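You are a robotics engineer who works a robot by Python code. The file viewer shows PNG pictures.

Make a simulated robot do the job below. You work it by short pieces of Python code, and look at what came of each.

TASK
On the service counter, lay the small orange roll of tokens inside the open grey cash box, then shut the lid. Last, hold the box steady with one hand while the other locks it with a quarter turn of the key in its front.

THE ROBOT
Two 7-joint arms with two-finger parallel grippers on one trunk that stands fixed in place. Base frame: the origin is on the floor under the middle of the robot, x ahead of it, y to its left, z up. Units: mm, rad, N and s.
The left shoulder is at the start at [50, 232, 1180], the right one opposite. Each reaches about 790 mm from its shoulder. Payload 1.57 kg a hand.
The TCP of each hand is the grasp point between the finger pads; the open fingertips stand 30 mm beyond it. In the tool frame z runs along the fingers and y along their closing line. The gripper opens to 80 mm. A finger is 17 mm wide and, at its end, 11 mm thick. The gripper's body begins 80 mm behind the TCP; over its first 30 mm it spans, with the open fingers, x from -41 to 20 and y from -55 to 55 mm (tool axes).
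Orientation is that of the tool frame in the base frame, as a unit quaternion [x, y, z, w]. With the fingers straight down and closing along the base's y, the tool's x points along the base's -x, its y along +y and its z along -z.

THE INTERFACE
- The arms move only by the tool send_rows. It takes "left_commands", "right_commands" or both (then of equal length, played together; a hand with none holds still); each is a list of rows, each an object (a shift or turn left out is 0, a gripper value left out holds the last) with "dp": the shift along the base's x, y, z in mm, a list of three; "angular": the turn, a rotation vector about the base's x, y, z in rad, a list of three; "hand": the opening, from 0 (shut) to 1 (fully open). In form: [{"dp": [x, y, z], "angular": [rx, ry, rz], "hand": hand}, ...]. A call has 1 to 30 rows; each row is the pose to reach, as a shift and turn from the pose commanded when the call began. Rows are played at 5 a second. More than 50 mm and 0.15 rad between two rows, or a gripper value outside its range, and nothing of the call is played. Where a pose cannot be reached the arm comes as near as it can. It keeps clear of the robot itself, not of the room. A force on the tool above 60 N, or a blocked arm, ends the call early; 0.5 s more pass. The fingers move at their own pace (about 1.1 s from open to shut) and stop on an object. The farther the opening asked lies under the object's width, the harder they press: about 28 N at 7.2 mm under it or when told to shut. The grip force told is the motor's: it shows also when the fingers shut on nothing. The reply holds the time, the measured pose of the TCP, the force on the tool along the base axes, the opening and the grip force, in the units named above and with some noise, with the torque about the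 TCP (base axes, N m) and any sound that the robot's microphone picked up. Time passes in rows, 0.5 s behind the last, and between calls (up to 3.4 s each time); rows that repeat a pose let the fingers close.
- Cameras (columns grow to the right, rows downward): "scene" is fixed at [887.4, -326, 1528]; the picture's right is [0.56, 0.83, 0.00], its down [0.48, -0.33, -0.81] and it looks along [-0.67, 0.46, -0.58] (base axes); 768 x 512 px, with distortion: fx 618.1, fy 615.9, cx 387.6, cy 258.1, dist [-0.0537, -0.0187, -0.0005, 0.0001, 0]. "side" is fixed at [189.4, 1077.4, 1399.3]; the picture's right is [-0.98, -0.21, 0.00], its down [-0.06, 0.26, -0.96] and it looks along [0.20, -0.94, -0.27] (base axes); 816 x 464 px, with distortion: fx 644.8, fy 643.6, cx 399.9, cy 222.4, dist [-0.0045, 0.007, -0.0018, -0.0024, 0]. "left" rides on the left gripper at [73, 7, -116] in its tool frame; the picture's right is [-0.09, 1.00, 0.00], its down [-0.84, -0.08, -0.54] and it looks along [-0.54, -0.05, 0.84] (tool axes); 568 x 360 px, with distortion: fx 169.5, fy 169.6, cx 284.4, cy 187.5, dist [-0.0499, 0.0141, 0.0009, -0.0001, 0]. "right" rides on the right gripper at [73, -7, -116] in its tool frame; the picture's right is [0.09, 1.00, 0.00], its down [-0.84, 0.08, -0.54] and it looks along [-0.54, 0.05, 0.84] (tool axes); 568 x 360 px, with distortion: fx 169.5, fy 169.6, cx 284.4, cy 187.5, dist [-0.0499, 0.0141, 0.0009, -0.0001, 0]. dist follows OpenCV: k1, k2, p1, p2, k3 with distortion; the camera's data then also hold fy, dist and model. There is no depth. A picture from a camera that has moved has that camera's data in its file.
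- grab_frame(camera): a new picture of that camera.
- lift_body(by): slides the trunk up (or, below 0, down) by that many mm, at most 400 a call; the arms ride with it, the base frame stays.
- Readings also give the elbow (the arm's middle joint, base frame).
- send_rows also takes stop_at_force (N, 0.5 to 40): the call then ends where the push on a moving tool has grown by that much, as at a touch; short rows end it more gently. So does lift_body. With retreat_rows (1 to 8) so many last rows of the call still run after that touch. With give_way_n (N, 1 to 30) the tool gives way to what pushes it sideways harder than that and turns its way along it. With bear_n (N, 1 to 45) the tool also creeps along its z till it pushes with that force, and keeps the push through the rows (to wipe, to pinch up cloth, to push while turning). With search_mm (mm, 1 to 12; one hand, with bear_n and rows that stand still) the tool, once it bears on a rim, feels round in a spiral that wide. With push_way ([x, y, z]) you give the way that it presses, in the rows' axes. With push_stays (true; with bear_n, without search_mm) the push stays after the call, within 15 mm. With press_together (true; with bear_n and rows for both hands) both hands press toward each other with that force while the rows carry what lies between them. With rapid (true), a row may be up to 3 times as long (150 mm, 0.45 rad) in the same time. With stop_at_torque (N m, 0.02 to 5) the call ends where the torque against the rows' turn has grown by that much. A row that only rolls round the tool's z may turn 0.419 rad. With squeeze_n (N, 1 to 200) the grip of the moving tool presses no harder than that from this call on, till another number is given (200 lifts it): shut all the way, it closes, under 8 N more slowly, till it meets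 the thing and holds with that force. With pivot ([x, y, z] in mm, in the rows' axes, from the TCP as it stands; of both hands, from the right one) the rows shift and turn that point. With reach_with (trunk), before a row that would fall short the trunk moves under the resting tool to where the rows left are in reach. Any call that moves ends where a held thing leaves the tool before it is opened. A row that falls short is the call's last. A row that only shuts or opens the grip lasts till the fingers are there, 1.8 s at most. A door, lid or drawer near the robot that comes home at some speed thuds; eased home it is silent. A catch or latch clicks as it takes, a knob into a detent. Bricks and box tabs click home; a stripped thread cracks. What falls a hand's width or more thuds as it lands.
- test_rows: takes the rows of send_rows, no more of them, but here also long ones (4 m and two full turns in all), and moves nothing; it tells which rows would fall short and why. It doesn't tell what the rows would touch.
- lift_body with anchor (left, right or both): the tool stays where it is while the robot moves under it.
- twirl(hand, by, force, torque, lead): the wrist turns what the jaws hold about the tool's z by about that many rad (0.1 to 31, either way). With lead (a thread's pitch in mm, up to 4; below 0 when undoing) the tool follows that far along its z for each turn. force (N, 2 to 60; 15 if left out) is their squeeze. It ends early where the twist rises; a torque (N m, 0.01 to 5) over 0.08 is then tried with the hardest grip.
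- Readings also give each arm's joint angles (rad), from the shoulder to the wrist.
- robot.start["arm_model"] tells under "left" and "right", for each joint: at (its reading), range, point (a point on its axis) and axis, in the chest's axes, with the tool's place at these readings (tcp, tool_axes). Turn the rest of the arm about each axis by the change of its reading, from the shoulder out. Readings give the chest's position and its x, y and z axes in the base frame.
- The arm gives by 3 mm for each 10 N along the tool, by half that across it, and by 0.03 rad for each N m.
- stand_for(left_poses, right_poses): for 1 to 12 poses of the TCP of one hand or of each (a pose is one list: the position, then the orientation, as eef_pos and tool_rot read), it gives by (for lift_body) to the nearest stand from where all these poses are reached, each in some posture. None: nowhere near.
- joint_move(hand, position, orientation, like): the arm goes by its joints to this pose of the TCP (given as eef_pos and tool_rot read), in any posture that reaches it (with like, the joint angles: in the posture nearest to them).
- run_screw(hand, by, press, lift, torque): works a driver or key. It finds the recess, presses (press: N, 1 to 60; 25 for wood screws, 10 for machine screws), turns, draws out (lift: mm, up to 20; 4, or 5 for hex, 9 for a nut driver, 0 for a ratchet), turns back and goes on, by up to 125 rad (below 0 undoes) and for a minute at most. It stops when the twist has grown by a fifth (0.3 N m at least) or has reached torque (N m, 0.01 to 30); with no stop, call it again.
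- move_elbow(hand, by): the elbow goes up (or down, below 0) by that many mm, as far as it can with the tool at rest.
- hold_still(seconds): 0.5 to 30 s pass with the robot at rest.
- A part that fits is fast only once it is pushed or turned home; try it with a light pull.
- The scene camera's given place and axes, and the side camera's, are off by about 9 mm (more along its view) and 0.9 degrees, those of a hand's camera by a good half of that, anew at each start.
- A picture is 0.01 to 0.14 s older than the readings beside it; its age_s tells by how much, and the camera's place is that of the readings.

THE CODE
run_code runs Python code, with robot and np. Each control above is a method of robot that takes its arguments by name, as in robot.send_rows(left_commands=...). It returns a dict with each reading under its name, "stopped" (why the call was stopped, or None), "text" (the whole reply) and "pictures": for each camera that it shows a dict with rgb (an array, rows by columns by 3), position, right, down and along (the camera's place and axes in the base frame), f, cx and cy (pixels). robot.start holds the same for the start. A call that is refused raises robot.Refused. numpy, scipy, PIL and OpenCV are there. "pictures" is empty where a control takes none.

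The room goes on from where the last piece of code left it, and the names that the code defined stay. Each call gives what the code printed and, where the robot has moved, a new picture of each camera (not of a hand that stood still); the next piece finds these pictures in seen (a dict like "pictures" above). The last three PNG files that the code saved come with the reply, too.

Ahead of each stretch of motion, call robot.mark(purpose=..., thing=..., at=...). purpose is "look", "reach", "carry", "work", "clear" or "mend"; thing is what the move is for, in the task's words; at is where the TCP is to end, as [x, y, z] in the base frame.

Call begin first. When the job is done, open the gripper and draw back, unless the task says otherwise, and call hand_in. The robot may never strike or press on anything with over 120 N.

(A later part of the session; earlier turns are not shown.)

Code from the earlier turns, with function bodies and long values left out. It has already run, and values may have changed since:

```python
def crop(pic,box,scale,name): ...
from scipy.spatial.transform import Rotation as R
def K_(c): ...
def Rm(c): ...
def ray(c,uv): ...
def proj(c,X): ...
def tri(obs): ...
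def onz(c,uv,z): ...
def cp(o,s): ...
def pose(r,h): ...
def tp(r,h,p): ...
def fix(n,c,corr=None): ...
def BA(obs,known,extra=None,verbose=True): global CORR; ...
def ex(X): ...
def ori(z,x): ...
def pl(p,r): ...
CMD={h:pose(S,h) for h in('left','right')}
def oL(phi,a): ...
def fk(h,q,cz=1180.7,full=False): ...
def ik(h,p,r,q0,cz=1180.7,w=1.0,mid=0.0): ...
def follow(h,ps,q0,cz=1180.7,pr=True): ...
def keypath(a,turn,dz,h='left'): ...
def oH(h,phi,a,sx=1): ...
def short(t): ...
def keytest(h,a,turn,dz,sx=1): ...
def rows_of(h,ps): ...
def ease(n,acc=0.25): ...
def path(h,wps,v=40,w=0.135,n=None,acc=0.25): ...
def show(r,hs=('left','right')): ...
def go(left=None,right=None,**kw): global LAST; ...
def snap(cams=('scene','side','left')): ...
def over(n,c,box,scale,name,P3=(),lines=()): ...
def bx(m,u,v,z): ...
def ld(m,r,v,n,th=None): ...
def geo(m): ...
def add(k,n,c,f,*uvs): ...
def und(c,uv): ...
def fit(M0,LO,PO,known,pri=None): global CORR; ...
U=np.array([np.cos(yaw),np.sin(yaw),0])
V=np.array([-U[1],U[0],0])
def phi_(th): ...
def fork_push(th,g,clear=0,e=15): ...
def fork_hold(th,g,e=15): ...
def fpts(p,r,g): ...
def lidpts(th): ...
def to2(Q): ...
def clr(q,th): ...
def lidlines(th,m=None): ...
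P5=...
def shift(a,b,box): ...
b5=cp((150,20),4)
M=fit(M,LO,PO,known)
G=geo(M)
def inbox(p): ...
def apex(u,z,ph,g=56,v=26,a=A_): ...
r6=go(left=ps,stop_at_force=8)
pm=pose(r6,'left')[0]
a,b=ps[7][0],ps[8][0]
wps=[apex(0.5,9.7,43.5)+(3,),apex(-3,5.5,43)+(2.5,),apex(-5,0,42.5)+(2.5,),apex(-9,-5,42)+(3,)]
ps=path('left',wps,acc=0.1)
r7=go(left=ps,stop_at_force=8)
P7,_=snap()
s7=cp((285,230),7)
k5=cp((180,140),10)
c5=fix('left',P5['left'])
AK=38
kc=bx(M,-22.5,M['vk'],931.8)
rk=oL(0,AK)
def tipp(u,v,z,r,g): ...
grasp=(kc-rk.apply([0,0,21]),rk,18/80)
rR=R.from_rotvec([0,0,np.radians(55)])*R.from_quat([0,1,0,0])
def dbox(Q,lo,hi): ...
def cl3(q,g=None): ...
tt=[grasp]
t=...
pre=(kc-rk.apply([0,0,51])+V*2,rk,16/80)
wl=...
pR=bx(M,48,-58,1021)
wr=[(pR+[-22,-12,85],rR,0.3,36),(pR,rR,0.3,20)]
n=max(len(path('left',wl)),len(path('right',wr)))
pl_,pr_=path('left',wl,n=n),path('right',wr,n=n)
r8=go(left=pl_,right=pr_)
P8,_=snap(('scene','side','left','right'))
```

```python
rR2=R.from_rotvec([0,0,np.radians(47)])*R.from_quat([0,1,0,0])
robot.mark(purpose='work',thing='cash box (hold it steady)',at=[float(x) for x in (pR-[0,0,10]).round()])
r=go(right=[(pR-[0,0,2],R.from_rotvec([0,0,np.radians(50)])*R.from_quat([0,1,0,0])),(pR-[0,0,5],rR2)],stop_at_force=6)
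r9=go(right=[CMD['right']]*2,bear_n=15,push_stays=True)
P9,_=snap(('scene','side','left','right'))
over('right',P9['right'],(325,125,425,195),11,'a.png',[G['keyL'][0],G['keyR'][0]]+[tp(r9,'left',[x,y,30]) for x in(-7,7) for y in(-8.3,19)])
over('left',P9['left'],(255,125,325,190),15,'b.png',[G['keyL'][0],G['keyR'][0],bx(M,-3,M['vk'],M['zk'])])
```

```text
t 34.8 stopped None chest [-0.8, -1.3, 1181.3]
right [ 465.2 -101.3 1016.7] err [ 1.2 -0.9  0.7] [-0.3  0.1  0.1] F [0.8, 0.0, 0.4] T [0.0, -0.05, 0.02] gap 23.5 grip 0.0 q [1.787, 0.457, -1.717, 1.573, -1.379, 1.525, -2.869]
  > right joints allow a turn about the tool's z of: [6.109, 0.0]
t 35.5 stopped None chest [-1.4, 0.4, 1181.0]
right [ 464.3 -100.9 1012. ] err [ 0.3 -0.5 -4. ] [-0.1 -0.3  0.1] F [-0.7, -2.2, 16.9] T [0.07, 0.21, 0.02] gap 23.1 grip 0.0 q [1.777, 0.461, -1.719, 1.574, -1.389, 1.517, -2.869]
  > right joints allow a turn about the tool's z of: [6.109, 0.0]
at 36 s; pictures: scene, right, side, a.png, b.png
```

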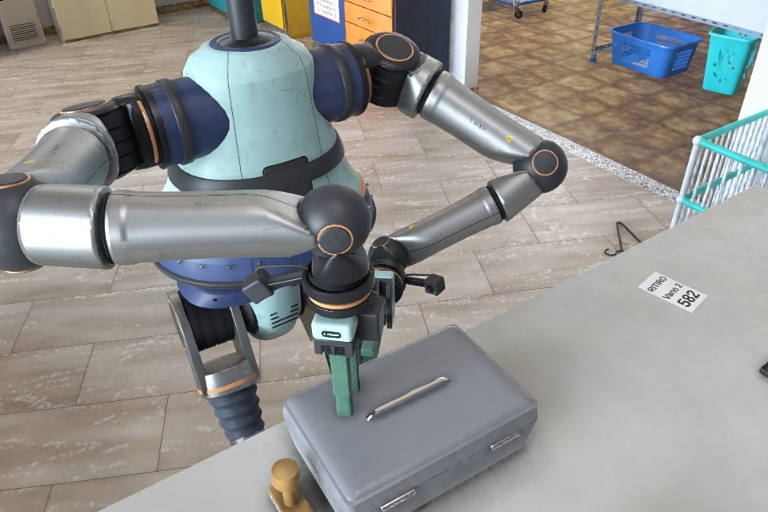

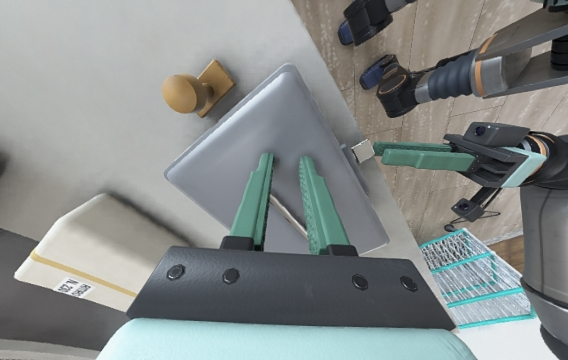

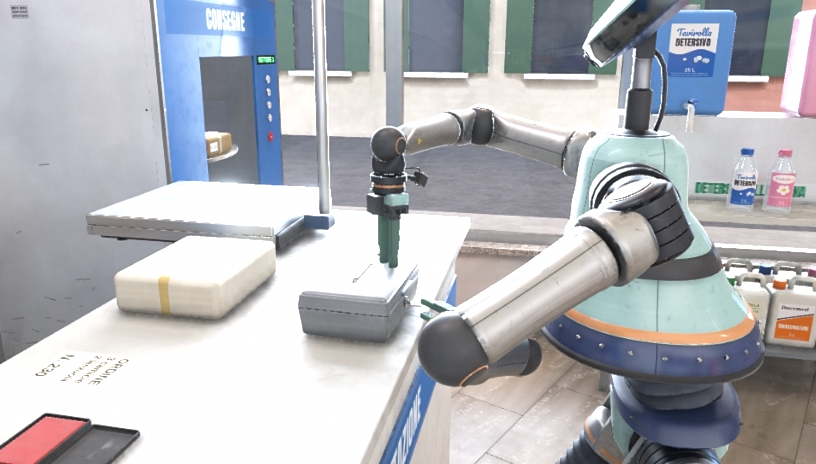

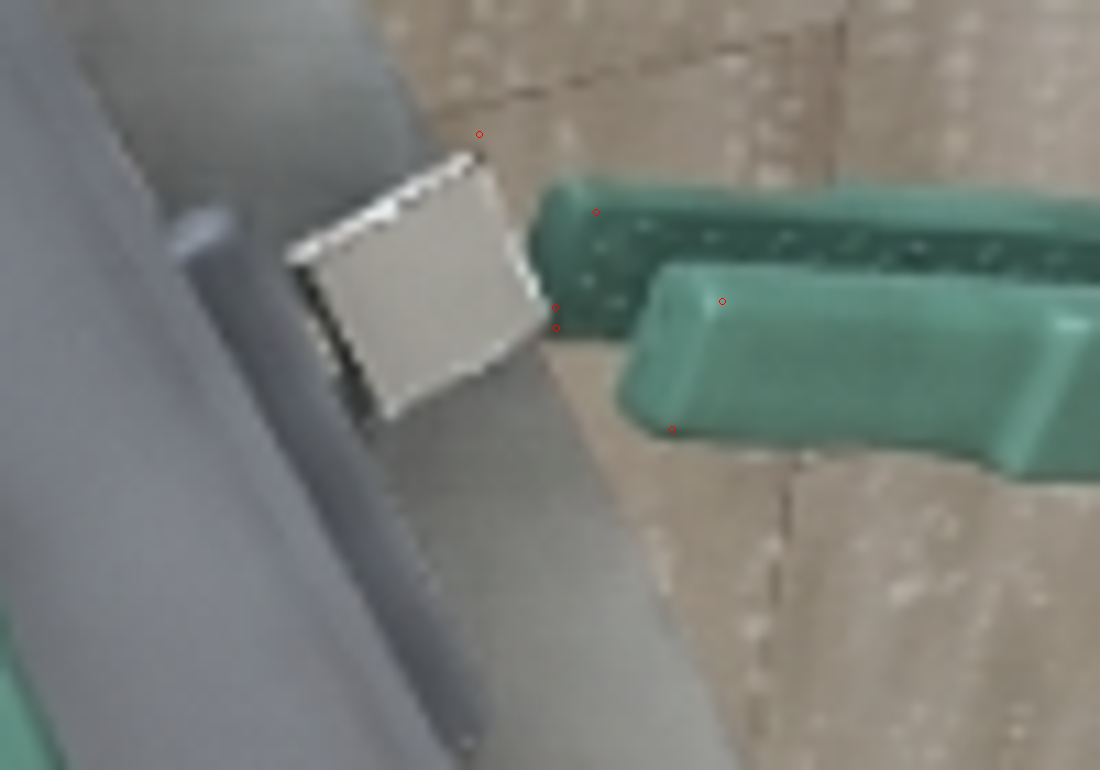

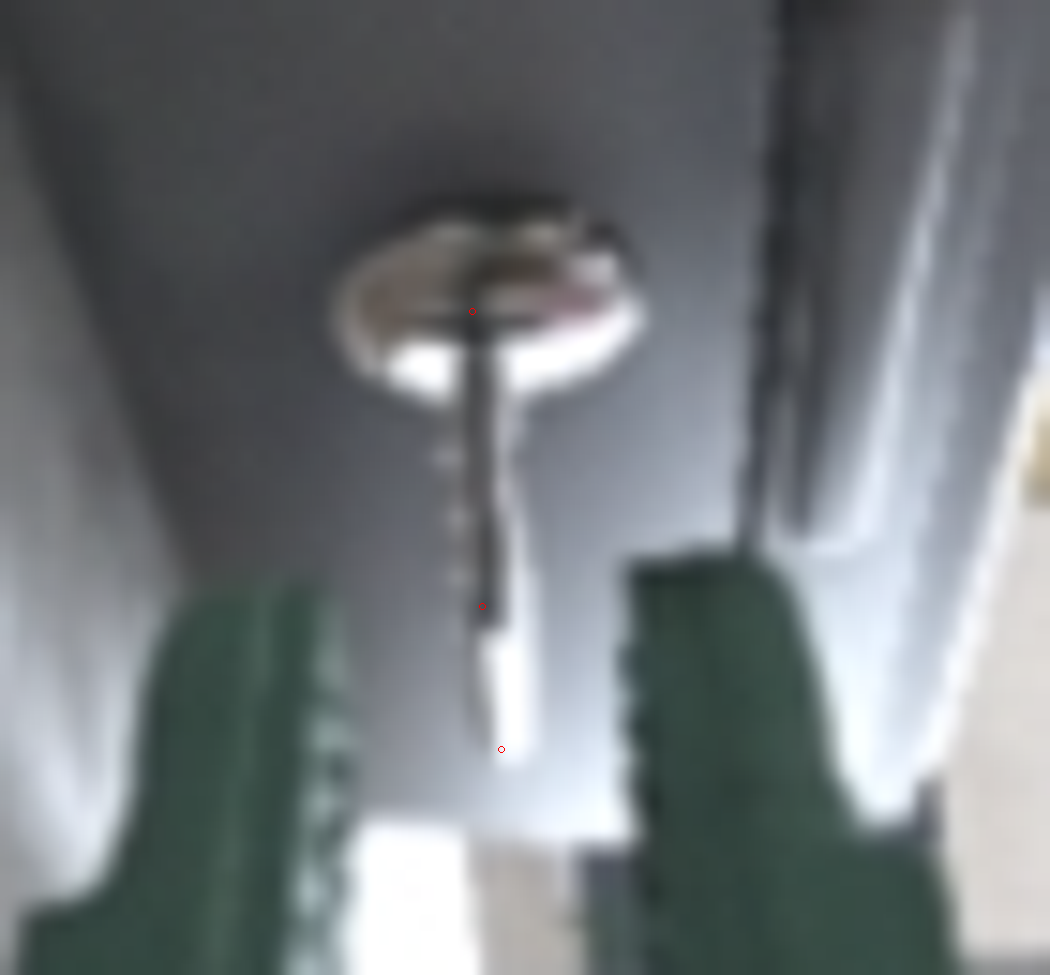

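```python
a9=cp((325,125),11);c9=fix('right',P9['right'])
bow=np.array([onz(c9,a9(*uv),933.3) for uv in((296,262),(478,158),(548,318),(385,415))]);print([inbox(b) for b in bow],inbox(bow.mean(0)))
print('finger seen',inbox(onz(c9,a9(700,360),931+19)),'true',inbox(tp(r9,'left',[0,19,30])))
kc=bx(M,-22.7,0,932.3)
grasp=(kc-rk.apply([0,0,22]),rk,16/80)
robot.mark(purpose='reach',thing='key',at=[float(x) for x in grasp[0].round()])
r=go(left=path('left',[grasp+(6,)]),stop_at_force=6)
print(inbox(tp(r,'left',[0,0,22])))
if not r['stopped']:
    r10=go(left=[(grasp[0],rk,0.0)],squeeze_n=40);show(r10,['right'])
    P10,_=snap(('scene','side','left','right'))
    over('right',P10['right'],(325,125,425,195),11,'a.png',[G['keyL'][0],G['keyR'][0]])
    over('left',P10['left'],(245,125,335,210),11,'b.png',[G['keyL'][0],G['keyR'][0],bx(M,-3,M['vk'],M['zk'])])
```

```text
[array([-11.4, -10.5, -18.8]), array([-31.9, -10.2, -18.8]), array([-31.9,  11.4, -18.8]), array([-12.4,  12.1, -18.8])] [-21.9   0.7 -18.8]
finger seen [-39.5  14.   -2.1] true [-39.   14.2  -1.6]
t 37.9 stopped None chest [-1.4, 0.3, 1180.6]
left [379.2 -24.8 931.9] err [ 0.3  0.6 -0.4] [ 0.1 -0.   0.1] F [0.6, 0.4, 0.0] T [0.03, -0.03, -0.01] gap 16.7 grip 0.0 q [1.103, 0.517, -2.126, 2.094, -0.967, -1.192, 0.415]
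  > left joints allow a turn about the tool's z of: [3.665, -3.316]
[-22.4   0.6 -20.2]
t 38.5 stopped None chest [-1.5, 0.3, 1180.7]
left [379.2 -25.  933.1] err [0.3 0.4 0.8] [ 0.1 -0.1  0. ] F [-0.6, 0.8, 1.9] T [-0.02, 0.04, 0.02] gap 3.6 grip 27.7 q [1.103, 0.518, -2.124, 2.091, -0.97, -1.19, 0.419]
  > left joints allow a turn about the tool's z of: [3.665, -3.316]
t 38.5 stopped None chest [-1.5, 0.3, 1180.7]
right [ 464.3 -101.  1012. ] err [ 0.3 -0.6 -4. ] [ 0.  -0.1 -0.2] F [-0.8, -3.4, 16.0] T [-0.05, 0.2, 0.07] gap 23.1 grip 0.1 q [1.777, 0.461, -1.717, 1.573, -1.388, 1.517, -2.864]
  > left joints allow a turn about the tool's z of: [3.665, -3.316]
at 39 s; pictures: scene, left, side, a.png, b.png
```

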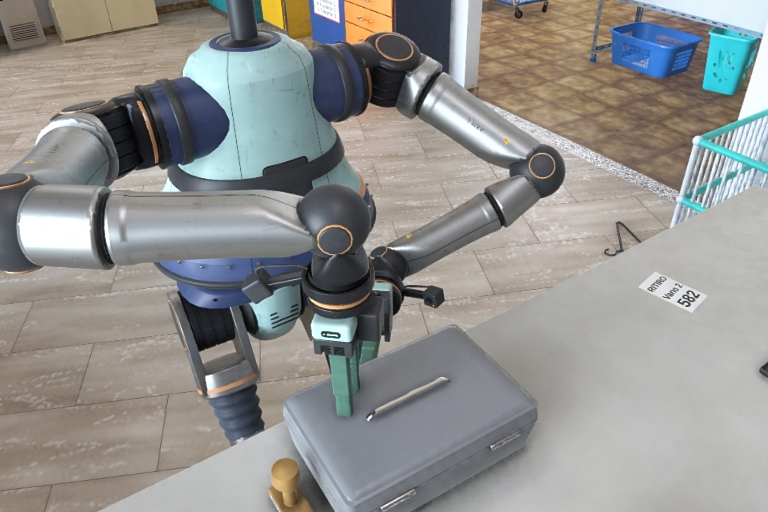

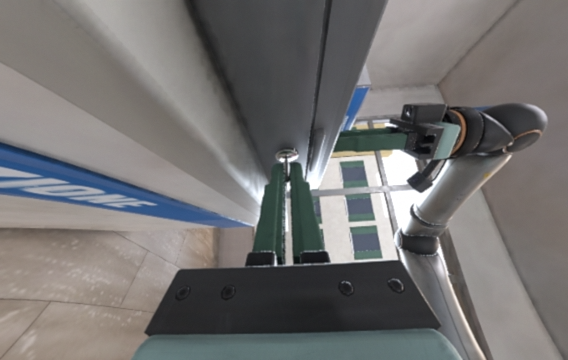

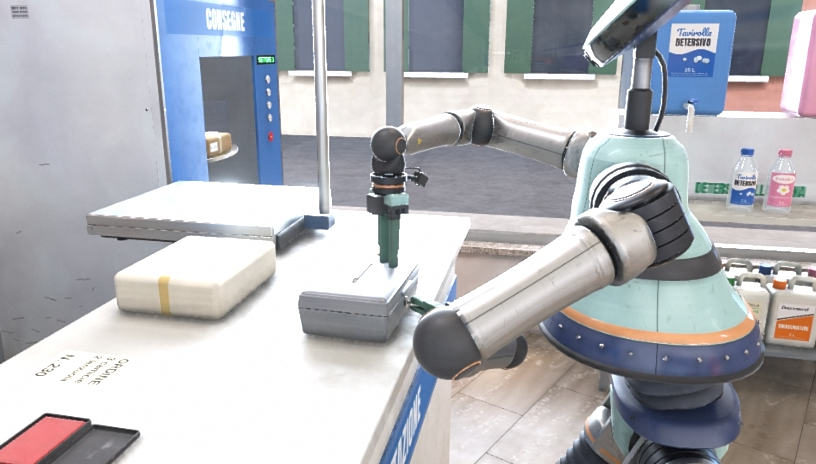

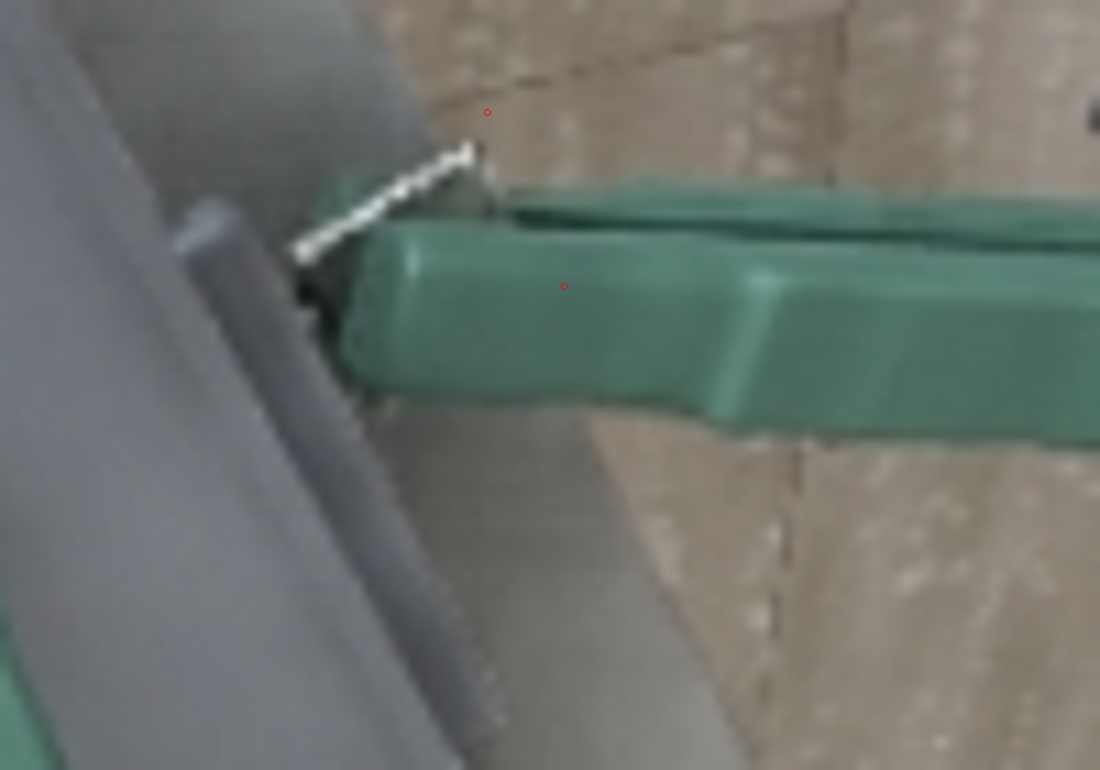

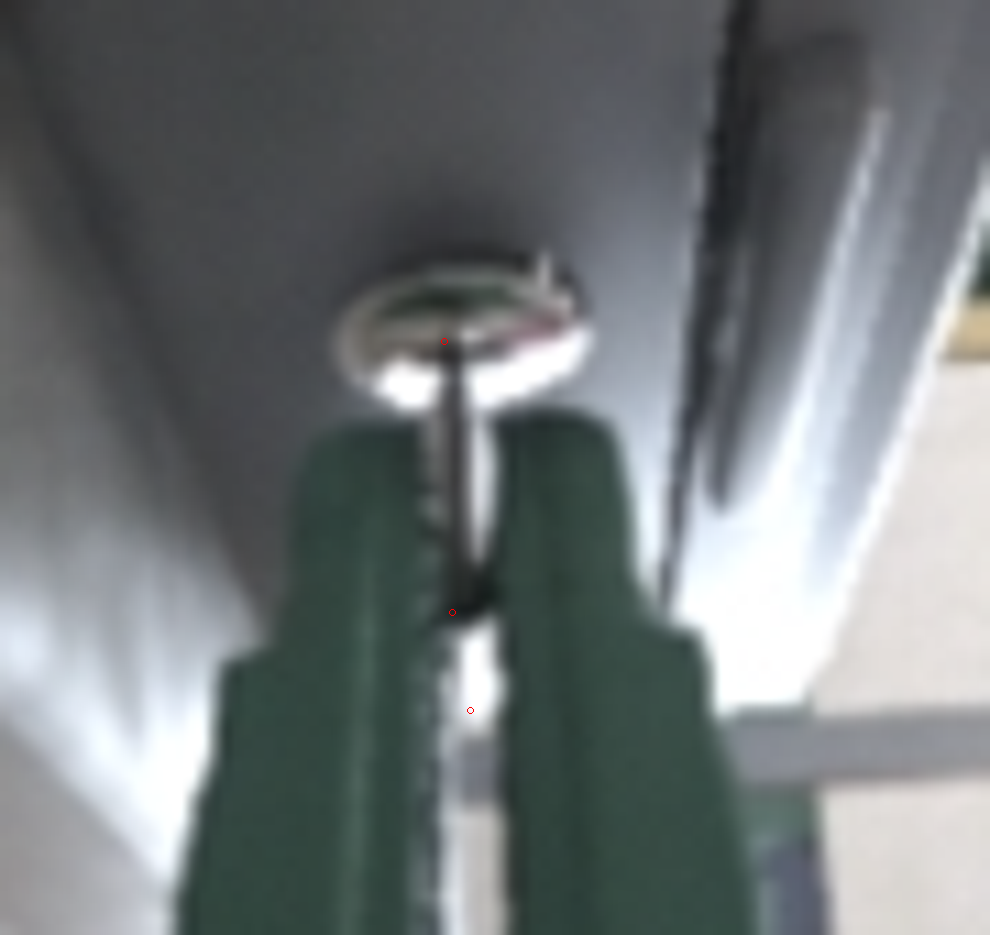

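```python
kc2=bx(M,-22.6,0.3,933.2)
def kp(t,k=None):
    r=R.from_rotvec(U*np.radians(t))*rk;return ((kc2 if k is None else k)-r.apply([0,0,22]),r,0.0)
angs=[1,2.5,4.5,7,10,14,19,24,30,36,42,48,54,60,66,71,76,80,83,86,88,90]
kps=[kp(t) for t in angs]
print(robot.test_rows(left_commands=rows_of('left',kps))['text'])
robot.mark(purpose='work',thing='key',at=[float(x) for x in kps[-1][0].round()])
r11=go(left=kps,stop_at_torque=0.35);show(r11,['right'])
def kang(r): return round(float(np.degrees((pose(r,'left')[1]*rk.inv()).as_rotvec()@U)),1)
print(kang(r11),inbox(tp(r11,'left',[0,0,22])))
P11,_=snap(('scene','side','left','right'))
over('right',P11['right'],(325,115,425,195),11,'a.png')
over('left',P11['left'],(245,125,335,210),11,'b.png')
```

```text
every row is in reach
t 39.5 stopped stopped in row 3 (left hand): the torque grew by the amount asked; the commanded pose is now the measured one chest [-1.3, 0.4, 1180.6]
left [379.1 -25.  933.3] err [0. 0. 0.] [0. 0. 0.] F [-0.6, 1.5, -0.3] T [-0.34, 0.03, -0.03] gap 3.8 grip 28.2 q [1.1, 0.52, -2.119, 2.096, -0.962, -1.189, 0.405]
  > left joints allow a turn about the tool's z of: [3.665, -3.316]
  > stopped in row 3 (left hand): the torque grew by the amount asked; the commanded pose is now the measured one
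t 39.5 stopped stopped in row 3 (left hand): the torque grew by the amount asked; the commanded pose is now the measured one chest [-1.3, 0.4, 1180.6]
right [ 464.4 -101.  1012. ] err [ 0.4 -0.6 -4. ] [ 0.  -0.1 -0.2] F [-1.7, -3.1, 15.7] T [0.01, 0.22, 0.08] gap 23.1 grip 0.1 q [1.777, 0.461, -1.717, 1.573, -1.388, 1.517, -2.862]
  > left joints allow a turn about the tool's z of: [3.665, -3.316]
  > stopped in row 3 (left hand): the torque grew by the amount asked; the commanded pose is now the measured one
0.2 [-22.4   0.4 -18.8]
at 39 s; pictures: scene, side, a.png, b.png
```

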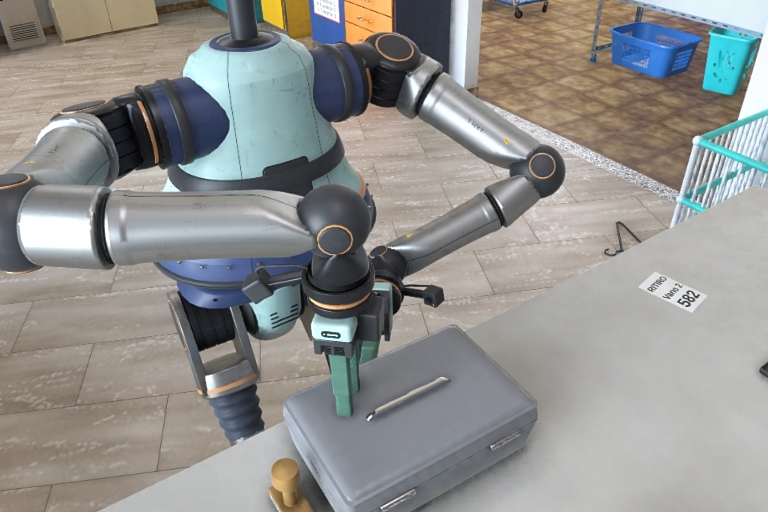

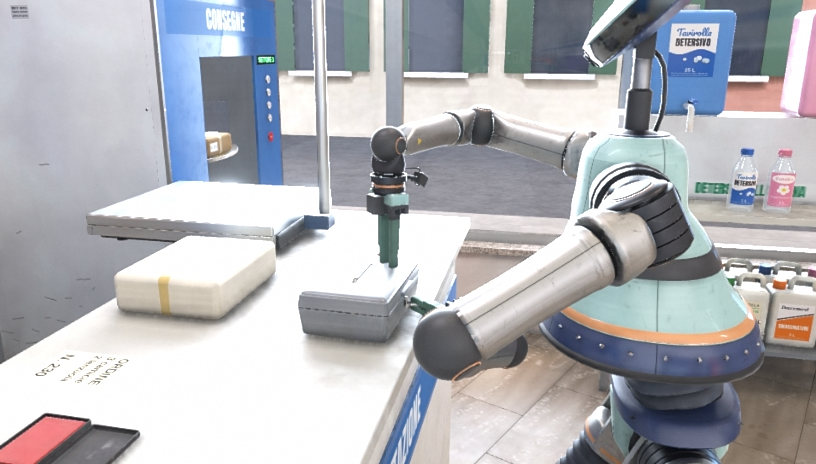

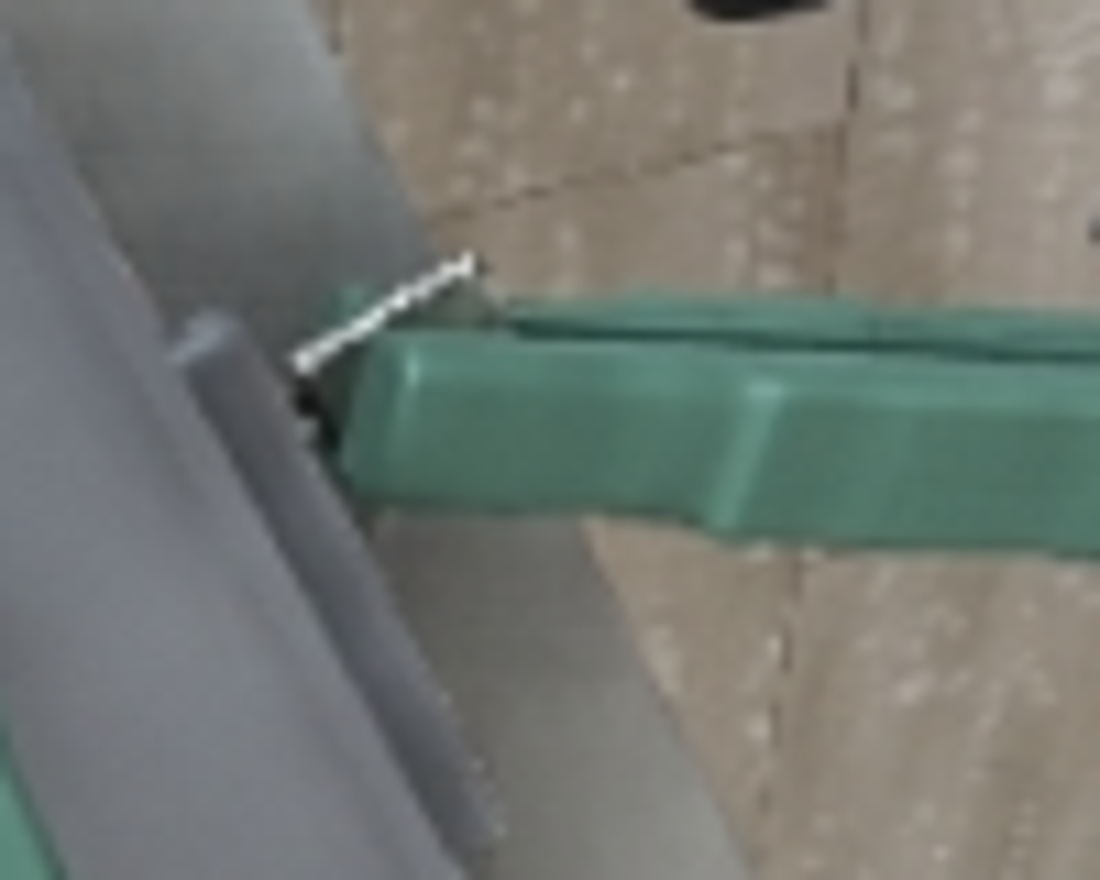

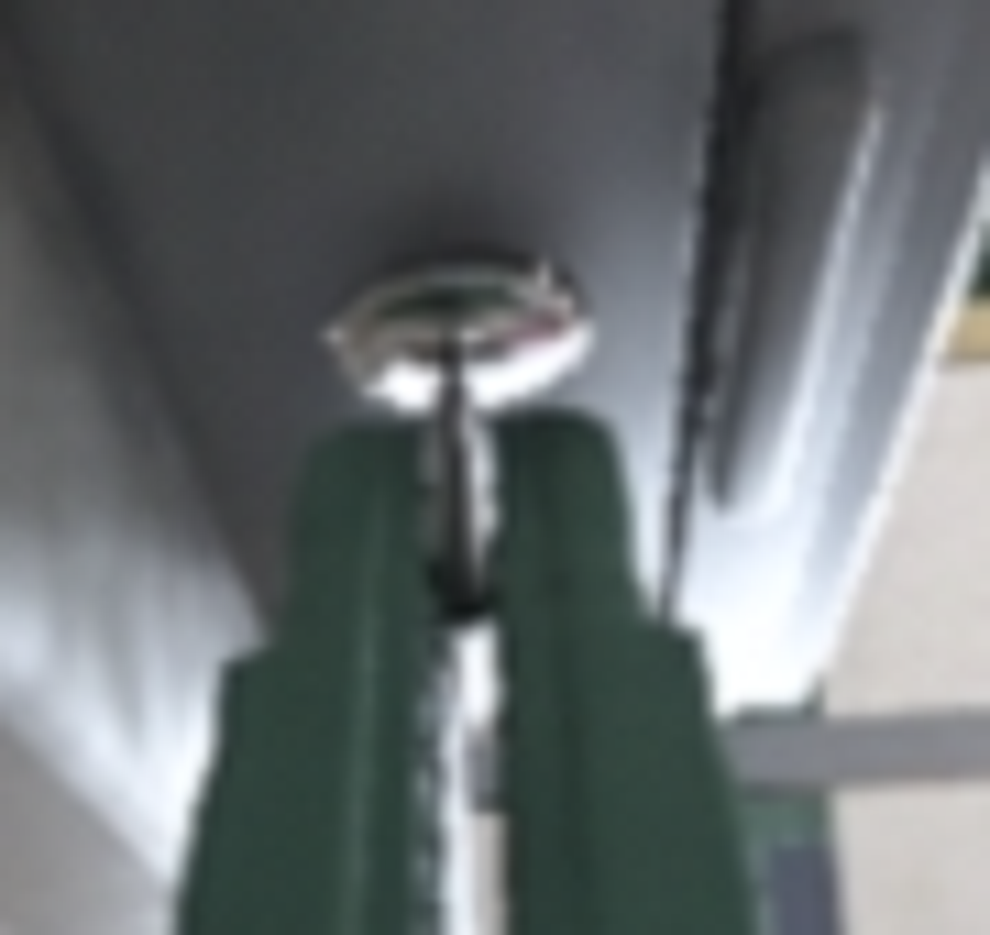

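```python
print('edge right cam',[onz(c9,a9(*uv),900) for uv in((357,0),(425,125),(548,365),(745,760))])
print('edge left cam',[onz(fix('left',P5['left']),k5(*uv),900) for uv in((10,265),(150,425),(400,650))])
ce=dict(x=378)
def hand_pts(q):
    p,r=q[0],q[1]
    cam=[[73+a,7+b,-116+c] for a in(-25,25) for b in(-22,22) for c in(-25,25)]
    wr=[[45*np.cos(t),45*np.sin(t),z] for t in np.linspace(0,6.28,12) for z in(-140,-210)]
    return fpts(p,r,4),p+r.apply(cam),p+r.apply(wr)
def dcount(Q,xe=378,zt=901): return round(float(np.hypot(np.maximum(0,xe-Q[:,0]),np.maximum(0,Q[:,2]-zt)).min()),1)
for t in (0,-15,-30,-45,-60,-75,-90,-95): print(t,[dcount(Q) for Q in hand_pts(kp(t))])
follow('left',[kp(-t) for t in(15,30,45,60,75,90)],r11['left_joint angles'])
kps=[kp(-t) for t in angs]
print(robot.test_rows(left_commands=rows_of('left',kps+[kp(-92),kp(-94)]))['text'])
```

```text
edge right cam [array([383. , -57.9, 900. ]), array([382.6, -39.1, 900. ]), array([3.826e+02, 3.000e-01, 9.000e+02]), array([382.7,  80.1, 900. ])]
edge left cam [array([381. , -26.2, 900. ]), array([379.2, -57.1, 900. ]), array([ 381. , -126.7,  900. ])]
0 [15.2, 17.9, 81.6]
-15 [9.0, 5.3, 76.7]
-30 [4.6, 5.1, 77.3]
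-45 [2.4, 5.8, 78.2]
-60 [2.0, 6.9, 79.3]
-75 [3.5, 8.2, 80.7]
-90 [5.5, 9.7, 82.1]
-95 [4.5, 10.3, 82.6]
1 [ 0.99  0.49 -2.09  1.97 -1.21 -1.24  0.72] 0.0 elbow [ 267.  357. 1025.] wrist [219. 106. 896.]
2 [ 0.88  0.43 -2.05  1.82 -1.38 -1.34  1.  ] 0.0 elbow [256. 339. 999.] wrist [218.  92. 862.]
3 [ 0.79  0.35 -2.01  1.67 -1.49 -1.46  1.26] 0.0 elbow [245. 315. 975.] wrist [217.  69. 832.]
4 [ 0.7   0.25 -1.95  1.51 -1.56 -1.59  1.49] 0.0 elbow [231. 286. 954.] wrist [216.  39. 809.]
5 [ 0.62  0.13 -1.88  1.35 -1.6  -1.71  1.73] 0.0 elbow [216. 253. 938.] wrist [215.   5. 795.]
6 [ 0.55  0.02 -1.81  1.22 -1.6  -1.81  1.95] 0.0 elbow [201. 218. 928.] wrist [213. -32. 790.]
every row is in reach
at 39 s; pictures: scene, side
```

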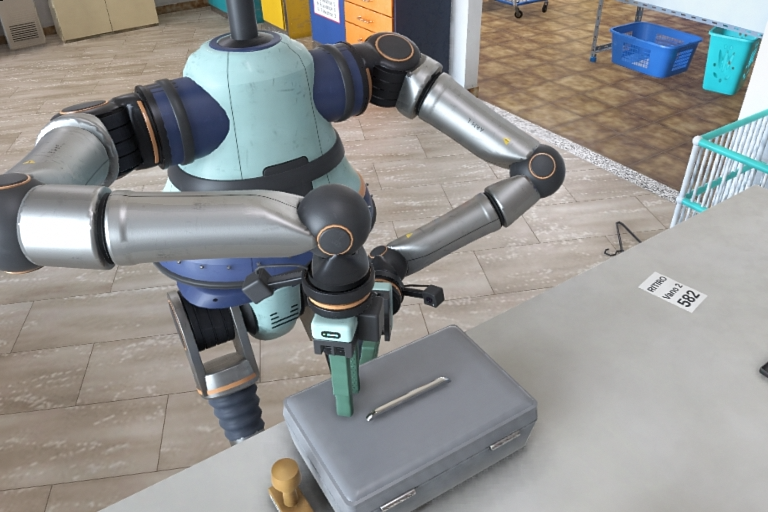

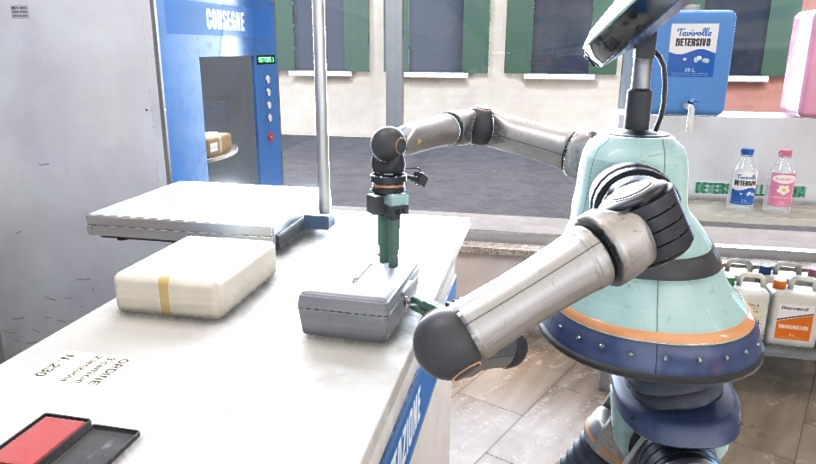

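```python
def boxl(r,lo,hi):
    c=lambda i,j,k:tp(r,'left',[(lo,hi)[i][0],(lo,hi)[j][1],(lo,hi)[k][2]])
    return [[c(0,j,0),c(1,j,0),c(1,j,1),c(0,j,1),c(0,j,0)] for j in(0,1)]+[[c(i,0,k),c(i,1,k)] for i in(0,1) for k in(0,1)]
Ls=boxl(r11,(48,-15,-141),(98,29,-91))+boxl(r11,(-8.5,-17,-60),(8.5,17,5))+[[[380,-150,900],[380,200,900]]]
over('right',P11['right'],(340,100,568,250),5,'a.png',[],Ls)
over('scene',P11['scene'],(340,230,480,380),7,'b.png',[],Ls)
over('left',P11['left'],(180,100,350,280),6,'c.png',[],boxl(r11,(-8.5,-17,-60),(8.5,17,5))+[[[380,-250,900],[380,60,900]]])
```

```text
at 39 s; pictures: a.png, b.png, c.png
```

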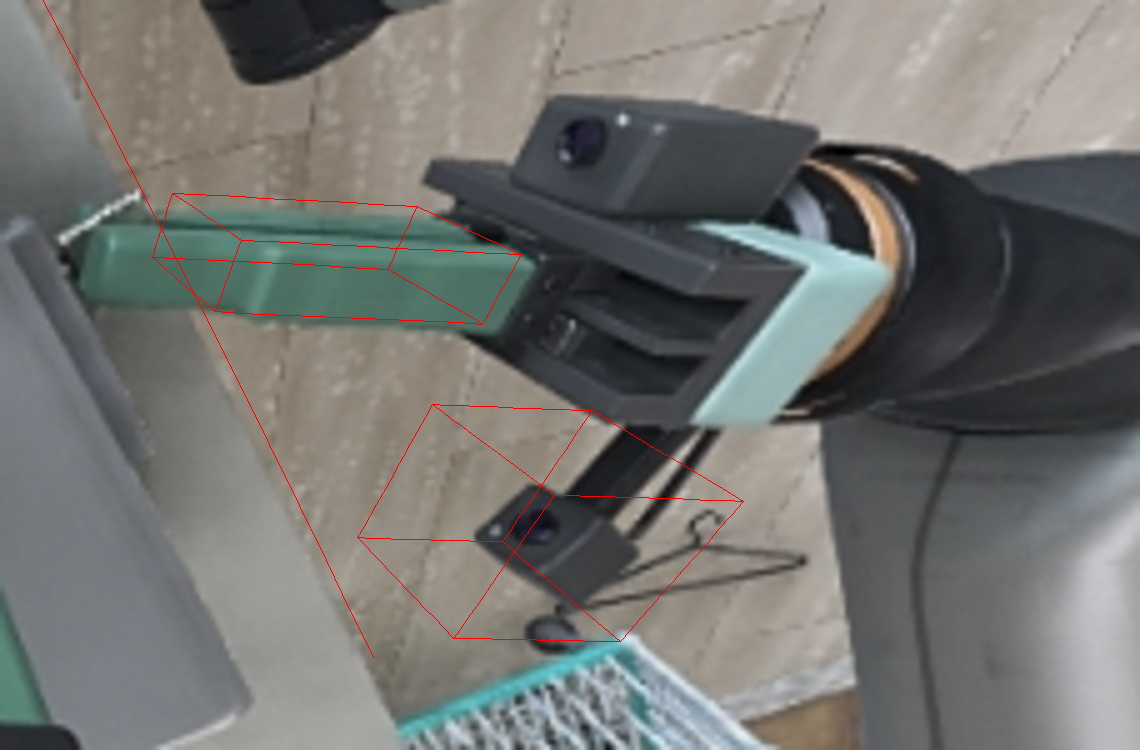

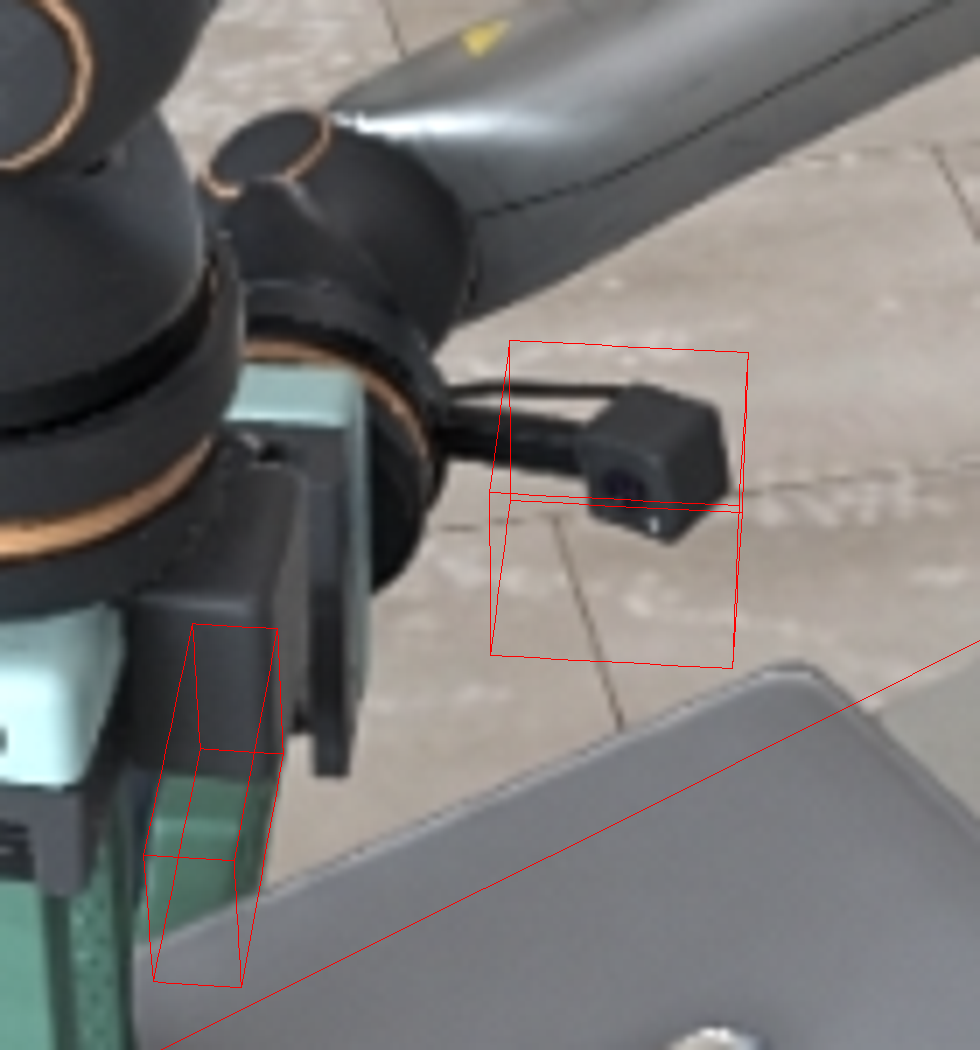

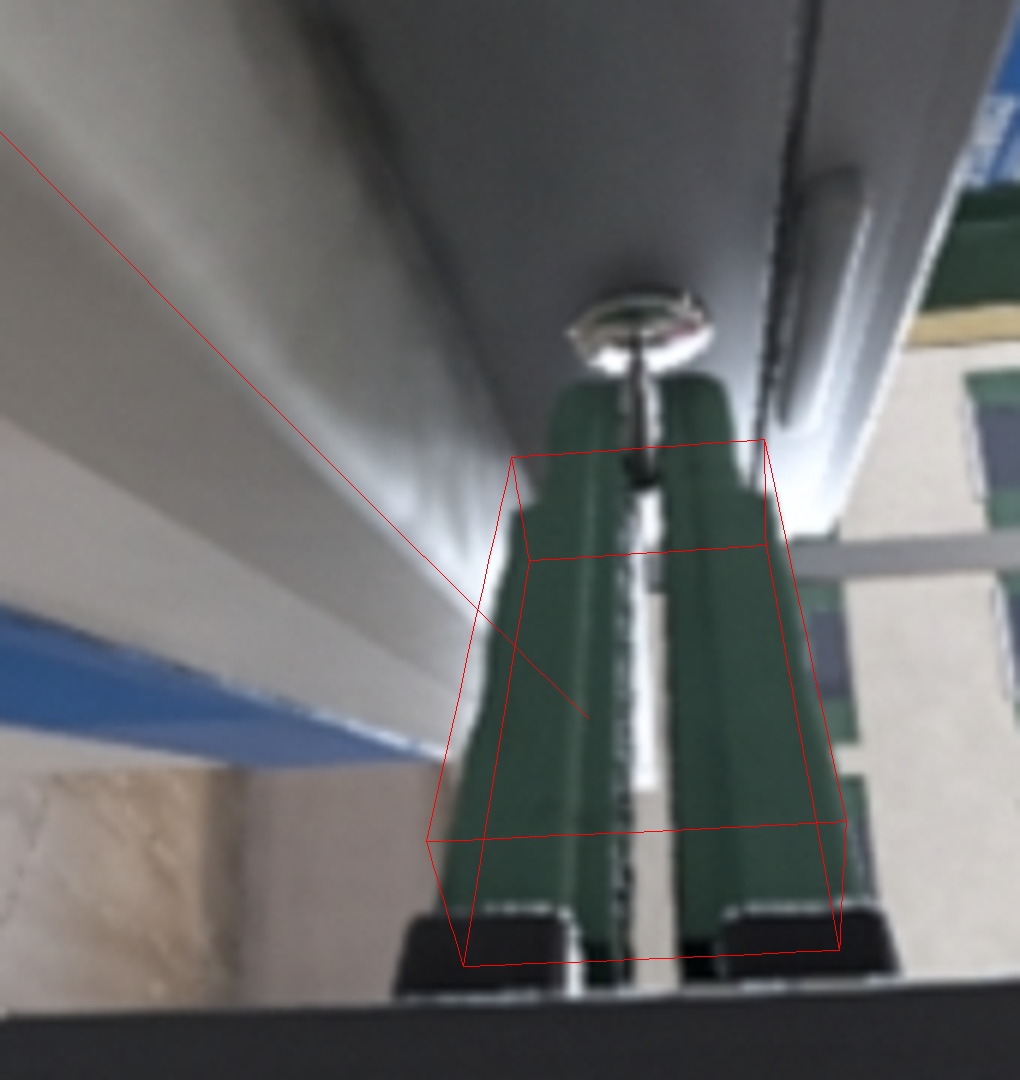

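```python
robot.mark(purpose='work',thing='key',at=[float(x) for x in kp(-90)[0].round()])
r12=go(left=[kp(-t) for t in(1,2.5,4.5,7)],stop_at_torque=0.72);show(r12,['right'])
def ktorque(r):
    d=pose(r,'left')[0]-kc2;return round(float((np.array(r['left_torque'])+np.cross(d/1000,r['left_wrist_force']))@U),2)
print(kang(r12),ktorque(r12),inbox(tp(r12,'left',[0,0,22])))
if not r12['stopped'] and r12['left_finger_gap']<4.4 and kang(r12)<-5:
    r13=go(left=[kp(-t) for t in(9,12,16,21,26,31,36,41,46,51,56,61,66,71,75,79,82,85,87,88.7,90)],stop_at_torque=0.3);show(r13,['right'])
    print(kang(r13),ktorque(r13),inbox(tp(r13,'left',[0,0,22])))
P13,_=snap(('scene','side','left','right'))
over('right',P13['right'],(315,95,435,195),9,'a.png')
over('left',P13['left'],(235,115,345,215),10,'b.png')
```

```text
t 40.5 stopped None chest [-1.3, 0.4, 1180.6]
left [379.3 -23.9 930.7] err [ 0.3  1.3 -0.8] [ 0.6  0.1 -0. ] F [-0.3, 2.1, -0.4] T [0.03, -0.01, 0.04] gap 3.7 grip 27.6 q [1.045, 0.517, -2.103, 2.04, -1.079, -1.197, 0.545]
  > left joints allow a turn about the tool's z of: [3.84, -2.618]
t 40.5 stopped None chest [-1.3, 0.4, 1180.6]
right [ 464.4 -101.  1012. ] err [ 0.4 -0.6 -4. ] [ 0.  -0.1 -0.2] F [-1.9, -3.6, 15.9] T [-0.04, 0.19, 0.08] gap 23.1 grip 0.1 q [1.777, 0.461, -1.717, 1.573, -1.388, 1.517, -2.862]
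  > left joints allow a turn about the tool's z of: [3.84, -2.618]
-6.4 0.03 [-22.3   1.6 -19.9]
t 44.9 stopped None chest [-1.2, 0.4, 1180.7]
left [378.  -38.8 918.5] err [-0.4 -0.2 -1.2] [ 0.4 -0.6  0. ] F [0.9, -0.9, 0.8] T [0.01, -0.16, 0.0] gap 3.7 grip 28.1 q [0.525, 0.026, -1.768, 1.203, -1.651, -1.775, 1.962]
  > left joints allow a turn about the tool's z of: [4.887, -1.047]
t 44.9 stopped None chest [-1.2, 0.4, 1180.7]
right [ 464.3 -101.  1012. ] err [ 0.3 -0.6 -4. ] [ 0.2 -0.2 -0.2] F [-0.7, -1.5, 15.4] T [-0.03, 0.17, 0.03] gap 23.1 grip 0.1 q [1.777, 0.463, -1.717, 1.576, -1.389, 1.515, -2.861]
  > left joints allow a turn about the tool's z of: [4.887, -1.047]
-89.6 0.0 [-23.2  -0.  -19.9]
at 45 s; pictures: scene, left, side, a.png, b.png
```

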